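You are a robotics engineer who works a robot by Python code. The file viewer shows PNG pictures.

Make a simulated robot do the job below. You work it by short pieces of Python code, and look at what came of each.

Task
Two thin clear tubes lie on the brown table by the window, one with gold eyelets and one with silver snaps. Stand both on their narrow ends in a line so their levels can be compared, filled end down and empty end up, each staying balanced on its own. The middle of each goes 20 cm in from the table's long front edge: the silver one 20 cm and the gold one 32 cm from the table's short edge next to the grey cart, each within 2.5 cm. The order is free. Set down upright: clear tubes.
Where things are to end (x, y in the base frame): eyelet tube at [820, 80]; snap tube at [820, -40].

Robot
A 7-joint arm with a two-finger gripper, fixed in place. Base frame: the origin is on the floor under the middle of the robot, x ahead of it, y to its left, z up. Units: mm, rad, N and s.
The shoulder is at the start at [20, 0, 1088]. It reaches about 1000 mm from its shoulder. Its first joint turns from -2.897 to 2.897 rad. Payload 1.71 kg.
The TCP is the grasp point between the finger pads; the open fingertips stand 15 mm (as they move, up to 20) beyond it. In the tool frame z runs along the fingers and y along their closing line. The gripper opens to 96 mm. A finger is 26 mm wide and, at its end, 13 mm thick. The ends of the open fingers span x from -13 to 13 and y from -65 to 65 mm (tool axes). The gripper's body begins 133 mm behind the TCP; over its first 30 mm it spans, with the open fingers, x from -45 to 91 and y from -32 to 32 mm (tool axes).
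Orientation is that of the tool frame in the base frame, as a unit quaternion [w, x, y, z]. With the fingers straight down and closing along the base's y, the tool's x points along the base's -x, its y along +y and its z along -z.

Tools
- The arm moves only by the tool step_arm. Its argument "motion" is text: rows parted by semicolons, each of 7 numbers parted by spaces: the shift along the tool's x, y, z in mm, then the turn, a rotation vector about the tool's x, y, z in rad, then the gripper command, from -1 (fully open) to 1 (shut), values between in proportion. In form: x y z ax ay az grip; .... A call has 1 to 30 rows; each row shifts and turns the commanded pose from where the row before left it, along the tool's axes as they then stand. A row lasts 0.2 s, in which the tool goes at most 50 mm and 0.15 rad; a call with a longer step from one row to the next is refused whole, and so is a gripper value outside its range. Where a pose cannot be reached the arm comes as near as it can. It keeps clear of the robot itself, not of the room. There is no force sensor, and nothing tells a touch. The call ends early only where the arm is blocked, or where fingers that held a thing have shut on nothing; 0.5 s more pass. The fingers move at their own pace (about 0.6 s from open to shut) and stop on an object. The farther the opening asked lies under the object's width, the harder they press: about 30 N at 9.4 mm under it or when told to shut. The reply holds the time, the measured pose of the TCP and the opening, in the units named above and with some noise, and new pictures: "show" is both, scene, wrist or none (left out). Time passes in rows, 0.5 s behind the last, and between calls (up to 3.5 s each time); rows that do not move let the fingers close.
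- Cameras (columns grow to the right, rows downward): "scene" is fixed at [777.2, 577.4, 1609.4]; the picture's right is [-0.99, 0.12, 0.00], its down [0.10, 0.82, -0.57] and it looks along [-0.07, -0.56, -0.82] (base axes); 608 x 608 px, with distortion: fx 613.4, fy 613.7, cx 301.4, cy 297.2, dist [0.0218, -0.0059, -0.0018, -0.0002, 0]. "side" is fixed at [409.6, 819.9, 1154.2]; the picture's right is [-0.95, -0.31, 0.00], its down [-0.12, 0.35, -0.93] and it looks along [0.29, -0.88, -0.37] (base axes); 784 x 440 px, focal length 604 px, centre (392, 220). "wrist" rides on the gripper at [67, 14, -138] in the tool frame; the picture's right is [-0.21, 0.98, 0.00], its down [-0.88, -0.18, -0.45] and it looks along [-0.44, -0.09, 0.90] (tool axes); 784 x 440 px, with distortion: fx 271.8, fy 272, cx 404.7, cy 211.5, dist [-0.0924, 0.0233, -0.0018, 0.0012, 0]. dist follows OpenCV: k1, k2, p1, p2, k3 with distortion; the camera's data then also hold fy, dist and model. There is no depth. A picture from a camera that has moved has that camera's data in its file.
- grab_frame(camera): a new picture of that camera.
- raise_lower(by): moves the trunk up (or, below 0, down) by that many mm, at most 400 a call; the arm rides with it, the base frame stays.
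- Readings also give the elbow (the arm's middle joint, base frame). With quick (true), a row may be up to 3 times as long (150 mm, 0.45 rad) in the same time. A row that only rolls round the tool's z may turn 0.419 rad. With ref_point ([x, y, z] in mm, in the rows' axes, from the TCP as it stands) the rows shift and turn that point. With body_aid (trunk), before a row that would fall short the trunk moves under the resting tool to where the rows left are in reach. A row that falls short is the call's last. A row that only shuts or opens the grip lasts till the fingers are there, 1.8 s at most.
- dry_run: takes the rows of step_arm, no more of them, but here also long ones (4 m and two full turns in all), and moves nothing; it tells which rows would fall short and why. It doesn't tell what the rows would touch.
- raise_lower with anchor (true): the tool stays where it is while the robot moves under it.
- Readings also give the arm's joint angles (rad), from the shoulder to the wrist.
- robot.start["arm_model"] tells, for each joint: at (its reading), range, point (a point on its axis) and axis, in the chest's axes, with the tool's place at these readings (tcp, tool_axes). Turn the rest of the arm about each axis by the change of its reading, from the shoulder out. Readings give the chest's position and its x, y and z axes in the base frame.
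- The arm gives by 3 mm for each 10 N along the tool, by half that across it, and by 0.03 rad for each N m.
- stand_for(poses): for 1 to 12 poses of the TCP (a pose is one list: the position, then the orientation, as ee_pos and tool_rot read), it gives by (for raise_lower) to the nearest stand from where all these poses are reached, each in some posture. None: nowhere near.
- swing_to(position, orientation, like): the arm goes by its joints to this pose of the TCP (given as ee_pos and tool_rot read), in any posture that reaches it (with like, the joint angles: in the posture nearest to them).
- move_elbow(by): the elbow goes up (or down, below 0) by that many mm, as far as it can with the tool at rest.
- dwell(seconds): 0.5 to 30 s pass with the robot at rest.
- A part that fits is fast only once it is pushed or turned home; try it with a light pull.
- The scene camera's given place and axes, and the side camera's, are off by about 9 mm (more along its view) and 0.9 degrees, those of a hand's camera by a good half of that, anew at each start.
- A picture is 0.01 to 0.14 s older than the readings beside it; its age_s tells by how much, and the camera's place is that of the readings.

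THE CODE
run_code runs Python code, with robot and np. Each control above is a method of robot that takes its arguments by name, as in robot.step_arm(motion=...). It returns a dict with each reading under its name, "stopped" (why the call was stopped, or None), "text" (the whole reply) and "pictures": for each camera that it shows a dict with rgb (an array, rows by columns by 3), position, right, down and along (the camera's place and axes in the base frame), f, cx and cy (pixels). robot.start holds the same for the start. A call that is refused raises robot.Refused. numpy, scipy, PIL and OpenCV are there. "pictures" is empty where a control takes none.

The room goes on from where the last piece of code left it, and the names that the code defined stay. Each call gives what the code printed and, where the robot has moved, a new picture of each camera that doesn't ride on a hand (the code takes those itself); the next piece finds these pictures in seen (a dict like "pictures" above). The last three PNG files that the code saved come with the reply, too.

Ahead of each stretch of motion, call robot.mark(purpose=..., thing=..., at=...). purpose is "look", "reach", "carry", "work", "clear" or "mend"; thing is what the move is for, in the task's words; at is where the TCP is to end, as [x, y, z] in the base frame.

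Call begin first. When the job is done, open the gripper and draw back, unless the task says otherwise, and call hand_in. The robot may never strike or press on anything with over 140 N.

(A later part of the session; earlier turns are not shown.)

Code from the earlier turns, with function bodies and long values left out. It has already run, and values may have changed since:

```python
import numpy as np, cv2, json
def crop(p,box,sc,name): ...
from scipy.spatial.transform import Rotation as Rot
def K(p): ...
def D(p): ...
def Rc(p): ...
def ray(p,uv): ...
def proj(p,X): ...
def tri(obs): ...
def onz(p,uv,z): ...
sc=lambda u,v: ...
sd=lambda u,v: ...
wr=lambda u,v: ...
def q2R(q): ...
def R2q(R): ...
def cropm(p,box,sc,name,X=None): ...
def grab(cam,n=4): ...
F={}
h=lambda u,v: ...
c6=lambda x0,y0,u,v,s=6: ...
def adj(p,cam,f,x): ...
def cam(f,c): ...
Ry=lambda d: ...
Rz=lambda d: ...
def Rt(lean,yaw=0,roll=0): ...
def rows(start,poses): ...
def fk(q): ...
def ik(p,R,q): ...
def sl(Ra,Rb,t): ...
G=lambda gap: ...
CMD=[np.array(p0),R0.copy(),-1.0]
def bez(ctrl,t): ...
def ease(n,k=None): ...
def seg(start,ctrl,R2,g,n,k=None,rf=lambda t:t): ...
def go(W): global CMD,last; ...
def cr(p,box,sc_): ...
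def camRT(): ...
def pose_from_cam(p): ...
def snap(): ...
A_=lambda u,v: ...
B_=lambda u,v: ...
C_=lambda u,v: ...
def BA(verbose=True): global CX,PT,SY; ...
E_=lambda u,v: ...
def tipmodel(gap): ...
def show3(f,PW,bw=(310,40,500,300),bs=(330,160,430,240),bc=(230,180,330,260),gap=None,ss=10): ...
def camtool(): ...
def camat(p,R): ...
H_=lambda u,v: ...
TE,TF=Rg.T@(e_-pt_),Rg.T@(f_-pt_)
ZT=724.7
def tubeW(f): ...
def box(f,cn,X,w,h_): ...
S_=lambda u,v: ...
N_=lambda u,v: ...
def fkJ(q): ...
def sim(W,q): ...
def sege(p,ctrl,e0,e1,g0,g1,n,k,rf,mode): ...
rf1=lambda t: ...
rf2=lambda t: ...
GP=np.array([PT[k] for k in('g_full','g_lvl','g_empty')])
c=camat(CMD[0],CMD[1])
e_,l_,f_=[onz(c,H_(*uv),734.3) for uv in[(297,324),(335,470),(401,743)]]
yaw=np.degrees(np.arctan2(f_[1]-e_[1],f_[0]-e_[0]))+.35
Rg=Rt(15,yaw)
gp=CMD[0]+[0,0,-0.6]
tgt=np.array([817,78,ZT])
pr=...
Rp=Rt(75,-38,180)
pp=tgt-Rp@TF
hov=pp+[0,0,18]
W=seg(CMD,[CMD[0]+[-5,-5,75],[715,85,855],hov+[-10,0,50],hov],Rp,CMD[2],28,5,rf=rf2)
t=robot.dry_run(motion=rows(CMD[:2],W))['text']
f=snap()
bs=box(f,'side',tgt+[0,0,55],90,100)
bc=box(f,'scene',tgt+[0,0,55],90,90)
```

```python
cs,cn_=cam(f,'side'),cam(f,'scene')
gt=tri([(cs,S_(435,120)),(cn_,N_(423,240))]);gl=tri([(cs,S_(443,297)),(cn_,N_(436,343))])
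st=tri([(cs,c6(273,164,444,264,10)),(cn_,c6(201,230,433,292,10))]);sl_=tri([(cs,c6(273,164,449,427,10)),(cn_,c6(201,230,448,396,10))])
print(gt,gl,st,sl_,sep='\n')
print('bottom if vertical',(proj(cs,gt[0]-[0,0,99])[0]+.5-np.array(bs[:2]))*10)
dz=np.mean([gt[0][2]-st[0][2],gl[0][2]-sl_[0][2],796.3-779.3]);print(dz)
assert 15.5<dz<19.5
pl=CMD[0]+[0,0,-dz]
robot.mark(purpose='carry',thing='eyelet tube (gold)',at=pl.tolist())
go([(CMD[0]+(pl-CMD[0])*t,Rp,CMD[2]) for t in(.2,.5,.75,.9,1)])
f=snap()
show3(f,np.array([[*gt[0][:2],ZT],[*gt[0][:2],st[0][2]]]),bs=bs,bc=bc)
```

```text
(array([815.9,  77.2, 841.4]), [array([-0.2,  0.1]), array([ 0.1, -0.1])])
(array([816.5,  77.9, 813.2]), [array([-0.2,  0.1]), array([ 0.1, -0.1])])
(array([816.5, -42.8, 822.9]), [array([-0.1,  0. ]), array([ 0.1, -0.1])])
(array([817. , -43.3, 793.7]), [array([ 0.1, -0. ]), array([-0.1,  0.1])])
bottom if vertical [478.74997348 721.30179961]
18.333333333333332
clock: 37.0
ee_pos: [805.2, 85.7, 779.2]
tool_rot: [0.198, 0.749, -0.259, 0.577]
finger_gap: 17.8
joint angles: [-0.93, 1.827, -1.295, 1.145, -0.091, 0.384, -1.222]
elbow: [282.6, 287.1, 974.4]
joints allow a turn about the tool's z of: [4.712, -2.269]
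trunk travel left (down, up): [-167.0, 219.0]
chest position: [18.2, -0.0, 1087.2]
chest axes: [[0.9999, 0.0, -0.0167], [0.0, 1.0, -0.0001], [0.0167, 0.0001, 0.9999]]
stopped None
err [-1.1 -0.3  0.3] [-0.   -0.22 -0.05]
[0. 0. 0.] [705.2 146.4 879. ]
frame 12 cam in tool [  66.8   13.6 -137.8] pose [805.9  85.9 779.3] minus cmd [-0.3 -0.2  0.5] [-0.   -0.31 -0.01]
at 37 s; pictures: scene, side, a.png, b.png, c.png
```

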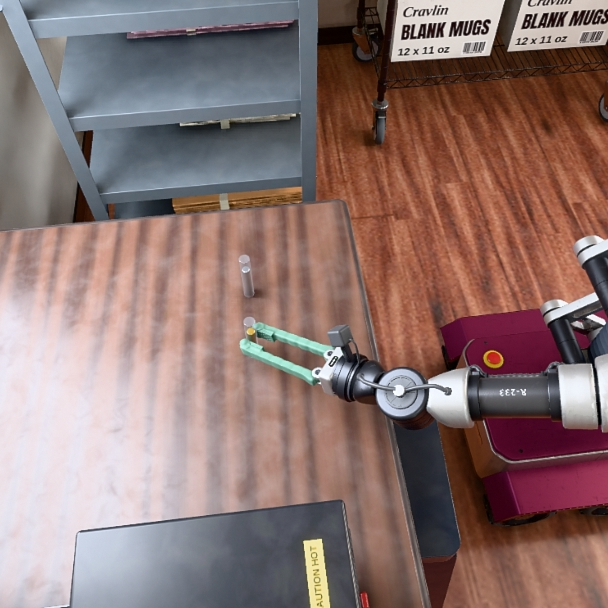

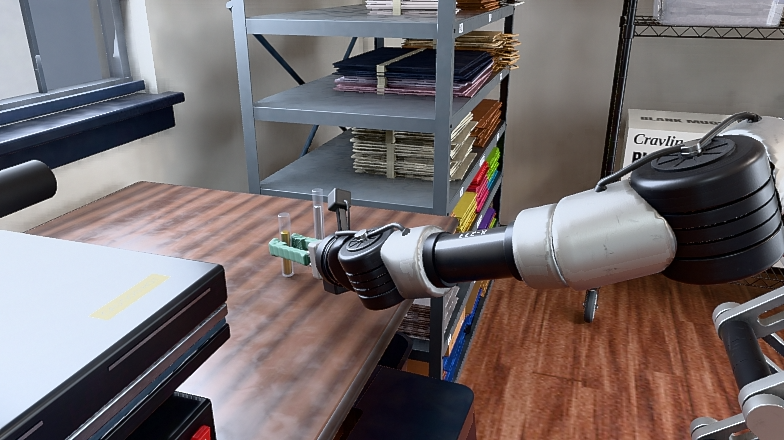

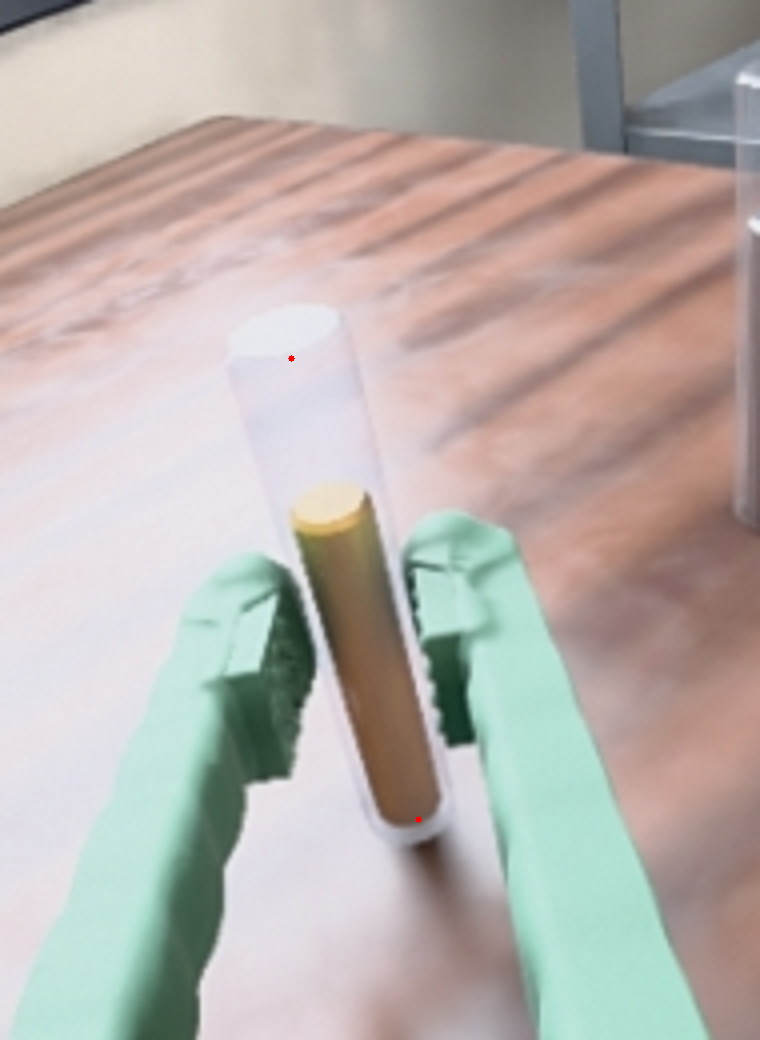

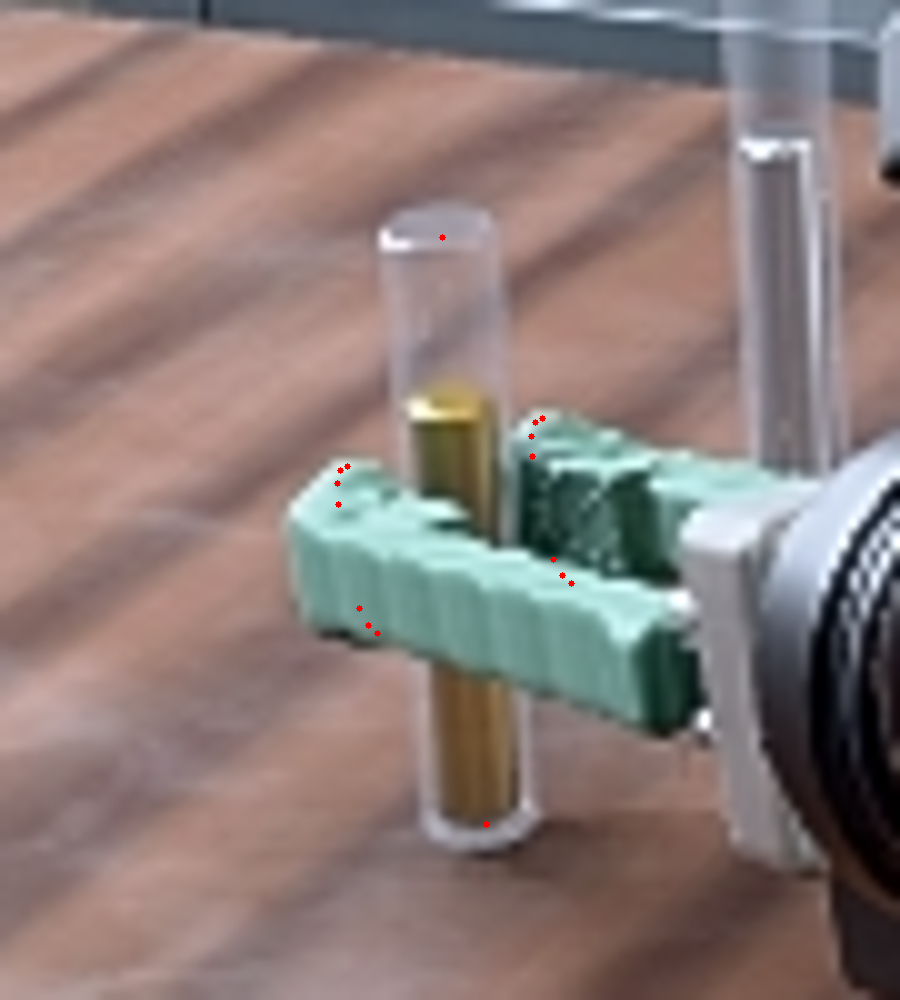

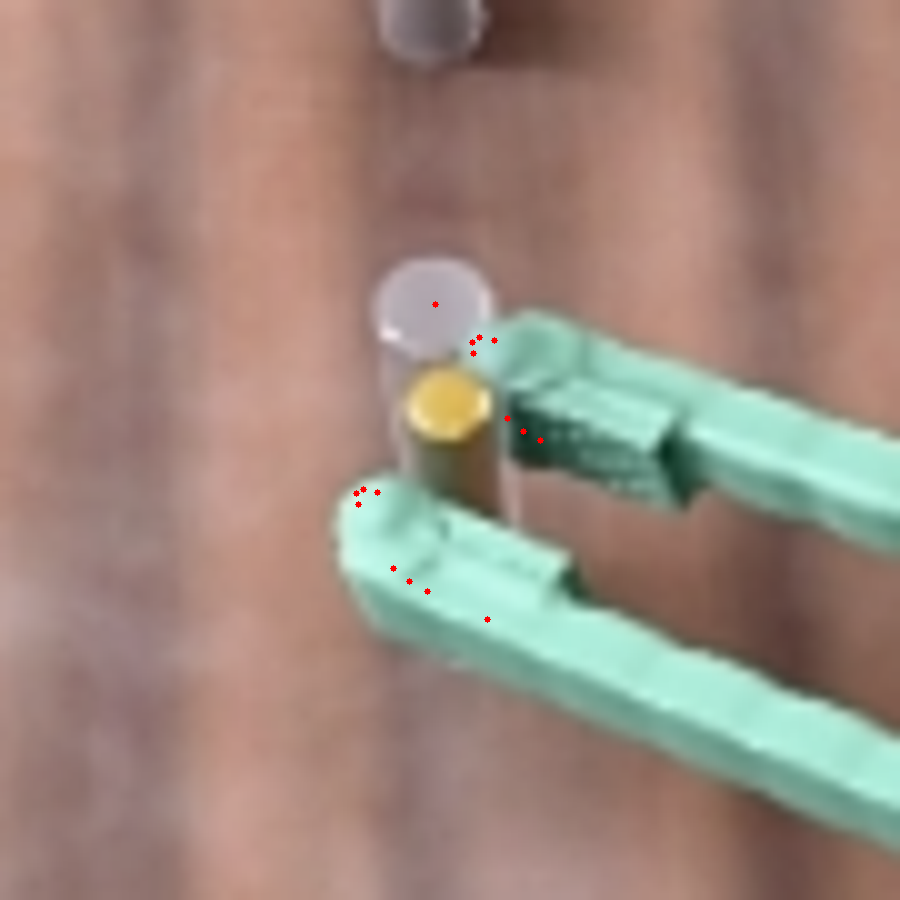

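```python
pl=CMD[0]+[0,0,-1.3]
back=np.array([690,135,860.])
W=[(pl,Rp,CMD[2]),(pl,Rp,G(16)),(pl,Rp,G(20)),(pl,Rp,G(34))]
W+=seg(W[-1],[pl-Rp[:,2]*80+[0,0,4],back],Rp,-1,8,3)
t=robot.dry_run(motion=rows(CMD[:2],W))['text'];assert 'every row' in t
robot.mark(purpose='clear',thing='eyelet tube (gold)',at=back.tolist())
go(W)
f=snap()
X=np.array([[820,y,z] for y in(80,-40) for z in(ZT,ZT+99)])
crop(F[f]['wrist'],(0,0,784,440),2,'a.png')
cropm(cam(f,'side'),(255,175,355,295),8,'b.png',X)
cropm(cam(f,'scene'),(205,240,305,370),8,'c.png',X)
```

```text
clock: 40.0
ee_pos: [688.5, 133.9, 861.5]
tool_rot: [0.197, 0.751, -0.258, 0.575]
finger_gap: 93.7
joint angles: [-1.29, 1.653, -1.253, 1.655, -0.077, 0.26, -1.297]
elbow: [165.9, 374.7, 1041.4]
joints allow a turn about the tool's z of: [5.236, -2.618]
trunk travel left (down, up): [-167.0, 219.0]
chest position: [18.5, 0.4, 1086.5]
chest axes: [[0.9999, 0.0, -0.0165], [0.0, 1.0, -0.0001], [0.0165, 0.0001, 0.9999]]
stopped None
err [-1.5 -1.1  1.5] [0.12 0.08 0.12]
[0. 0. 0.] [588.3 193.6 962.5]
frame 13 cam in tool [  67.3   14.3 -138.1] pose [688.7 133.5 862.2] minus cmd [-1.3 -1.5  2.2] [ 0.18 -0.07  0.04]
at 40 s; pictures: scene, side, a.png, b.png, c.png
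```

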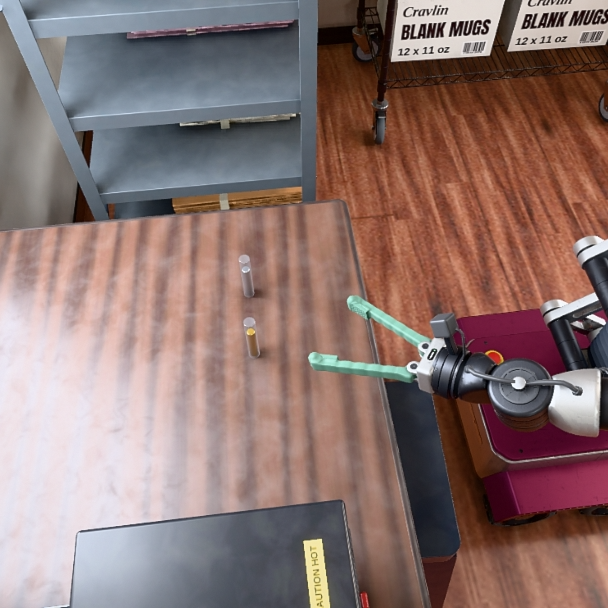

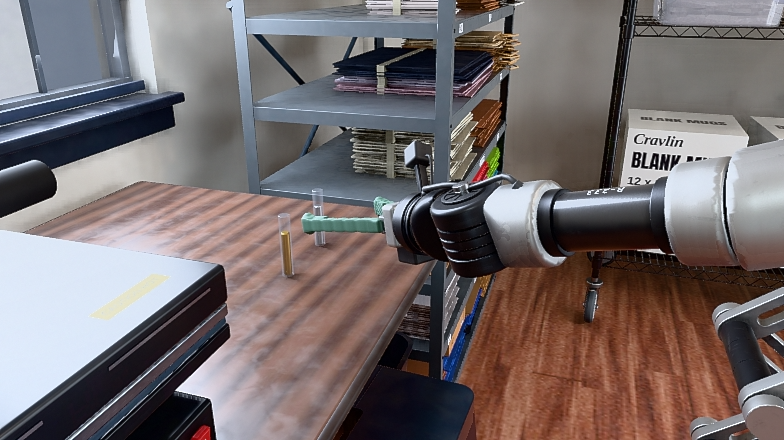

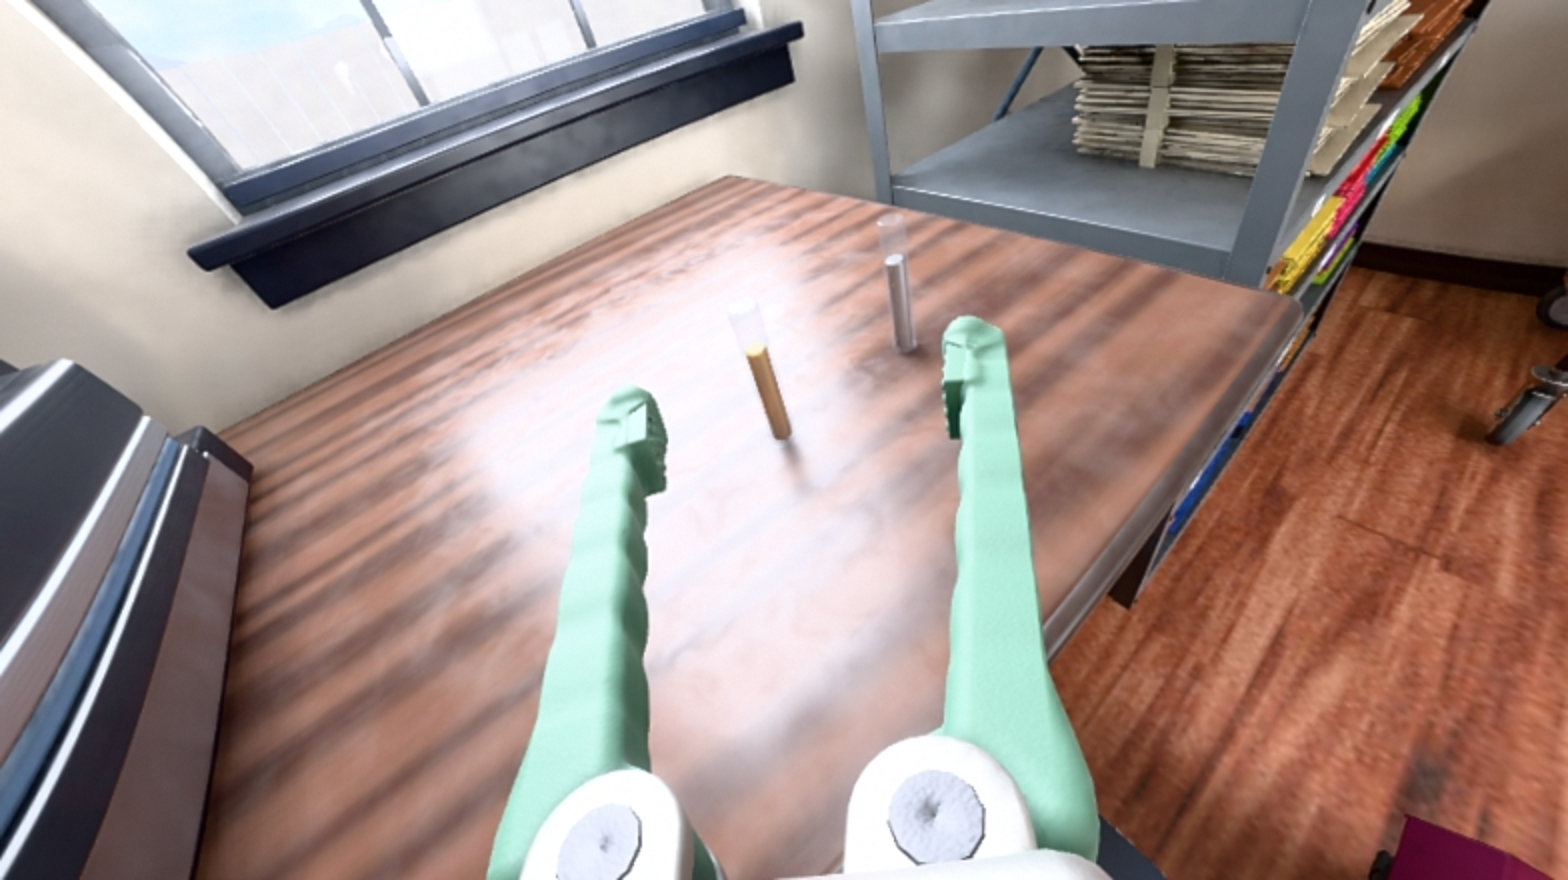

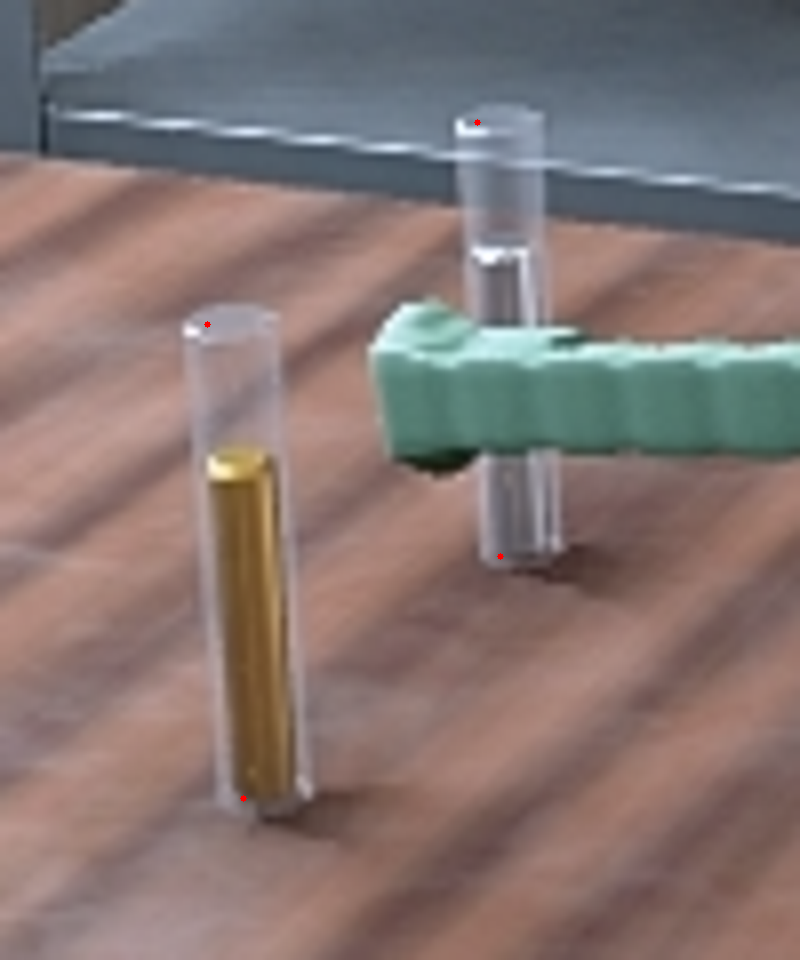

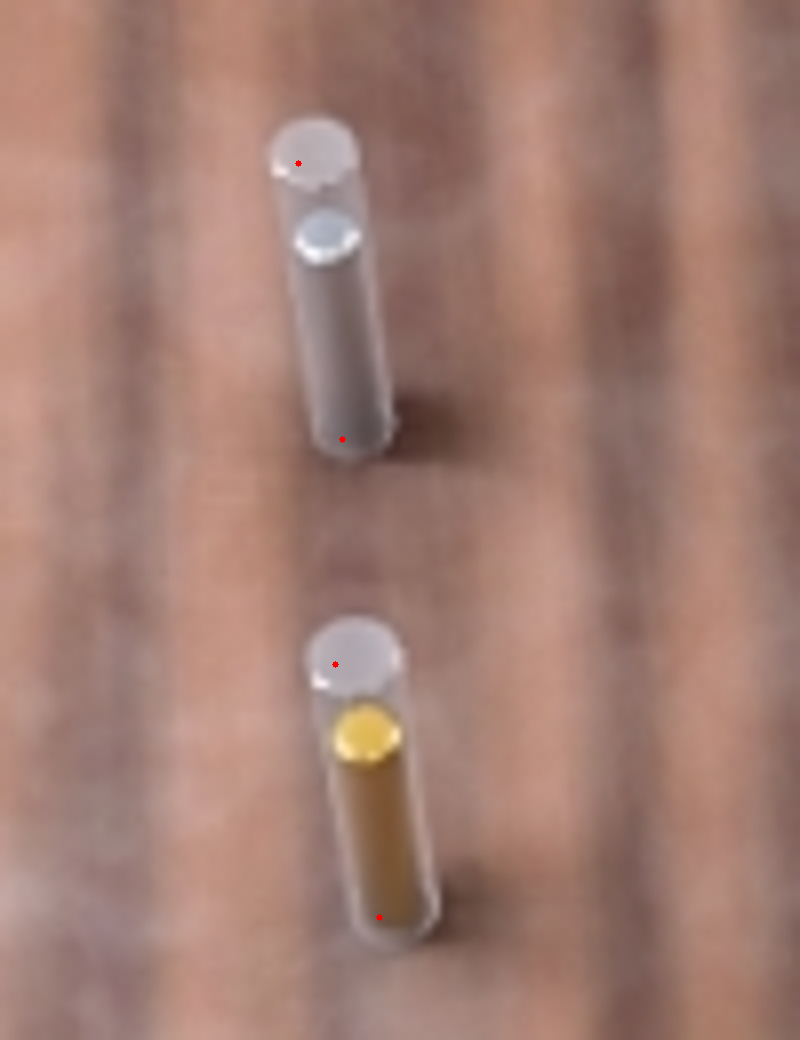

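Request:
hand_in()

```text
Handed in.
```

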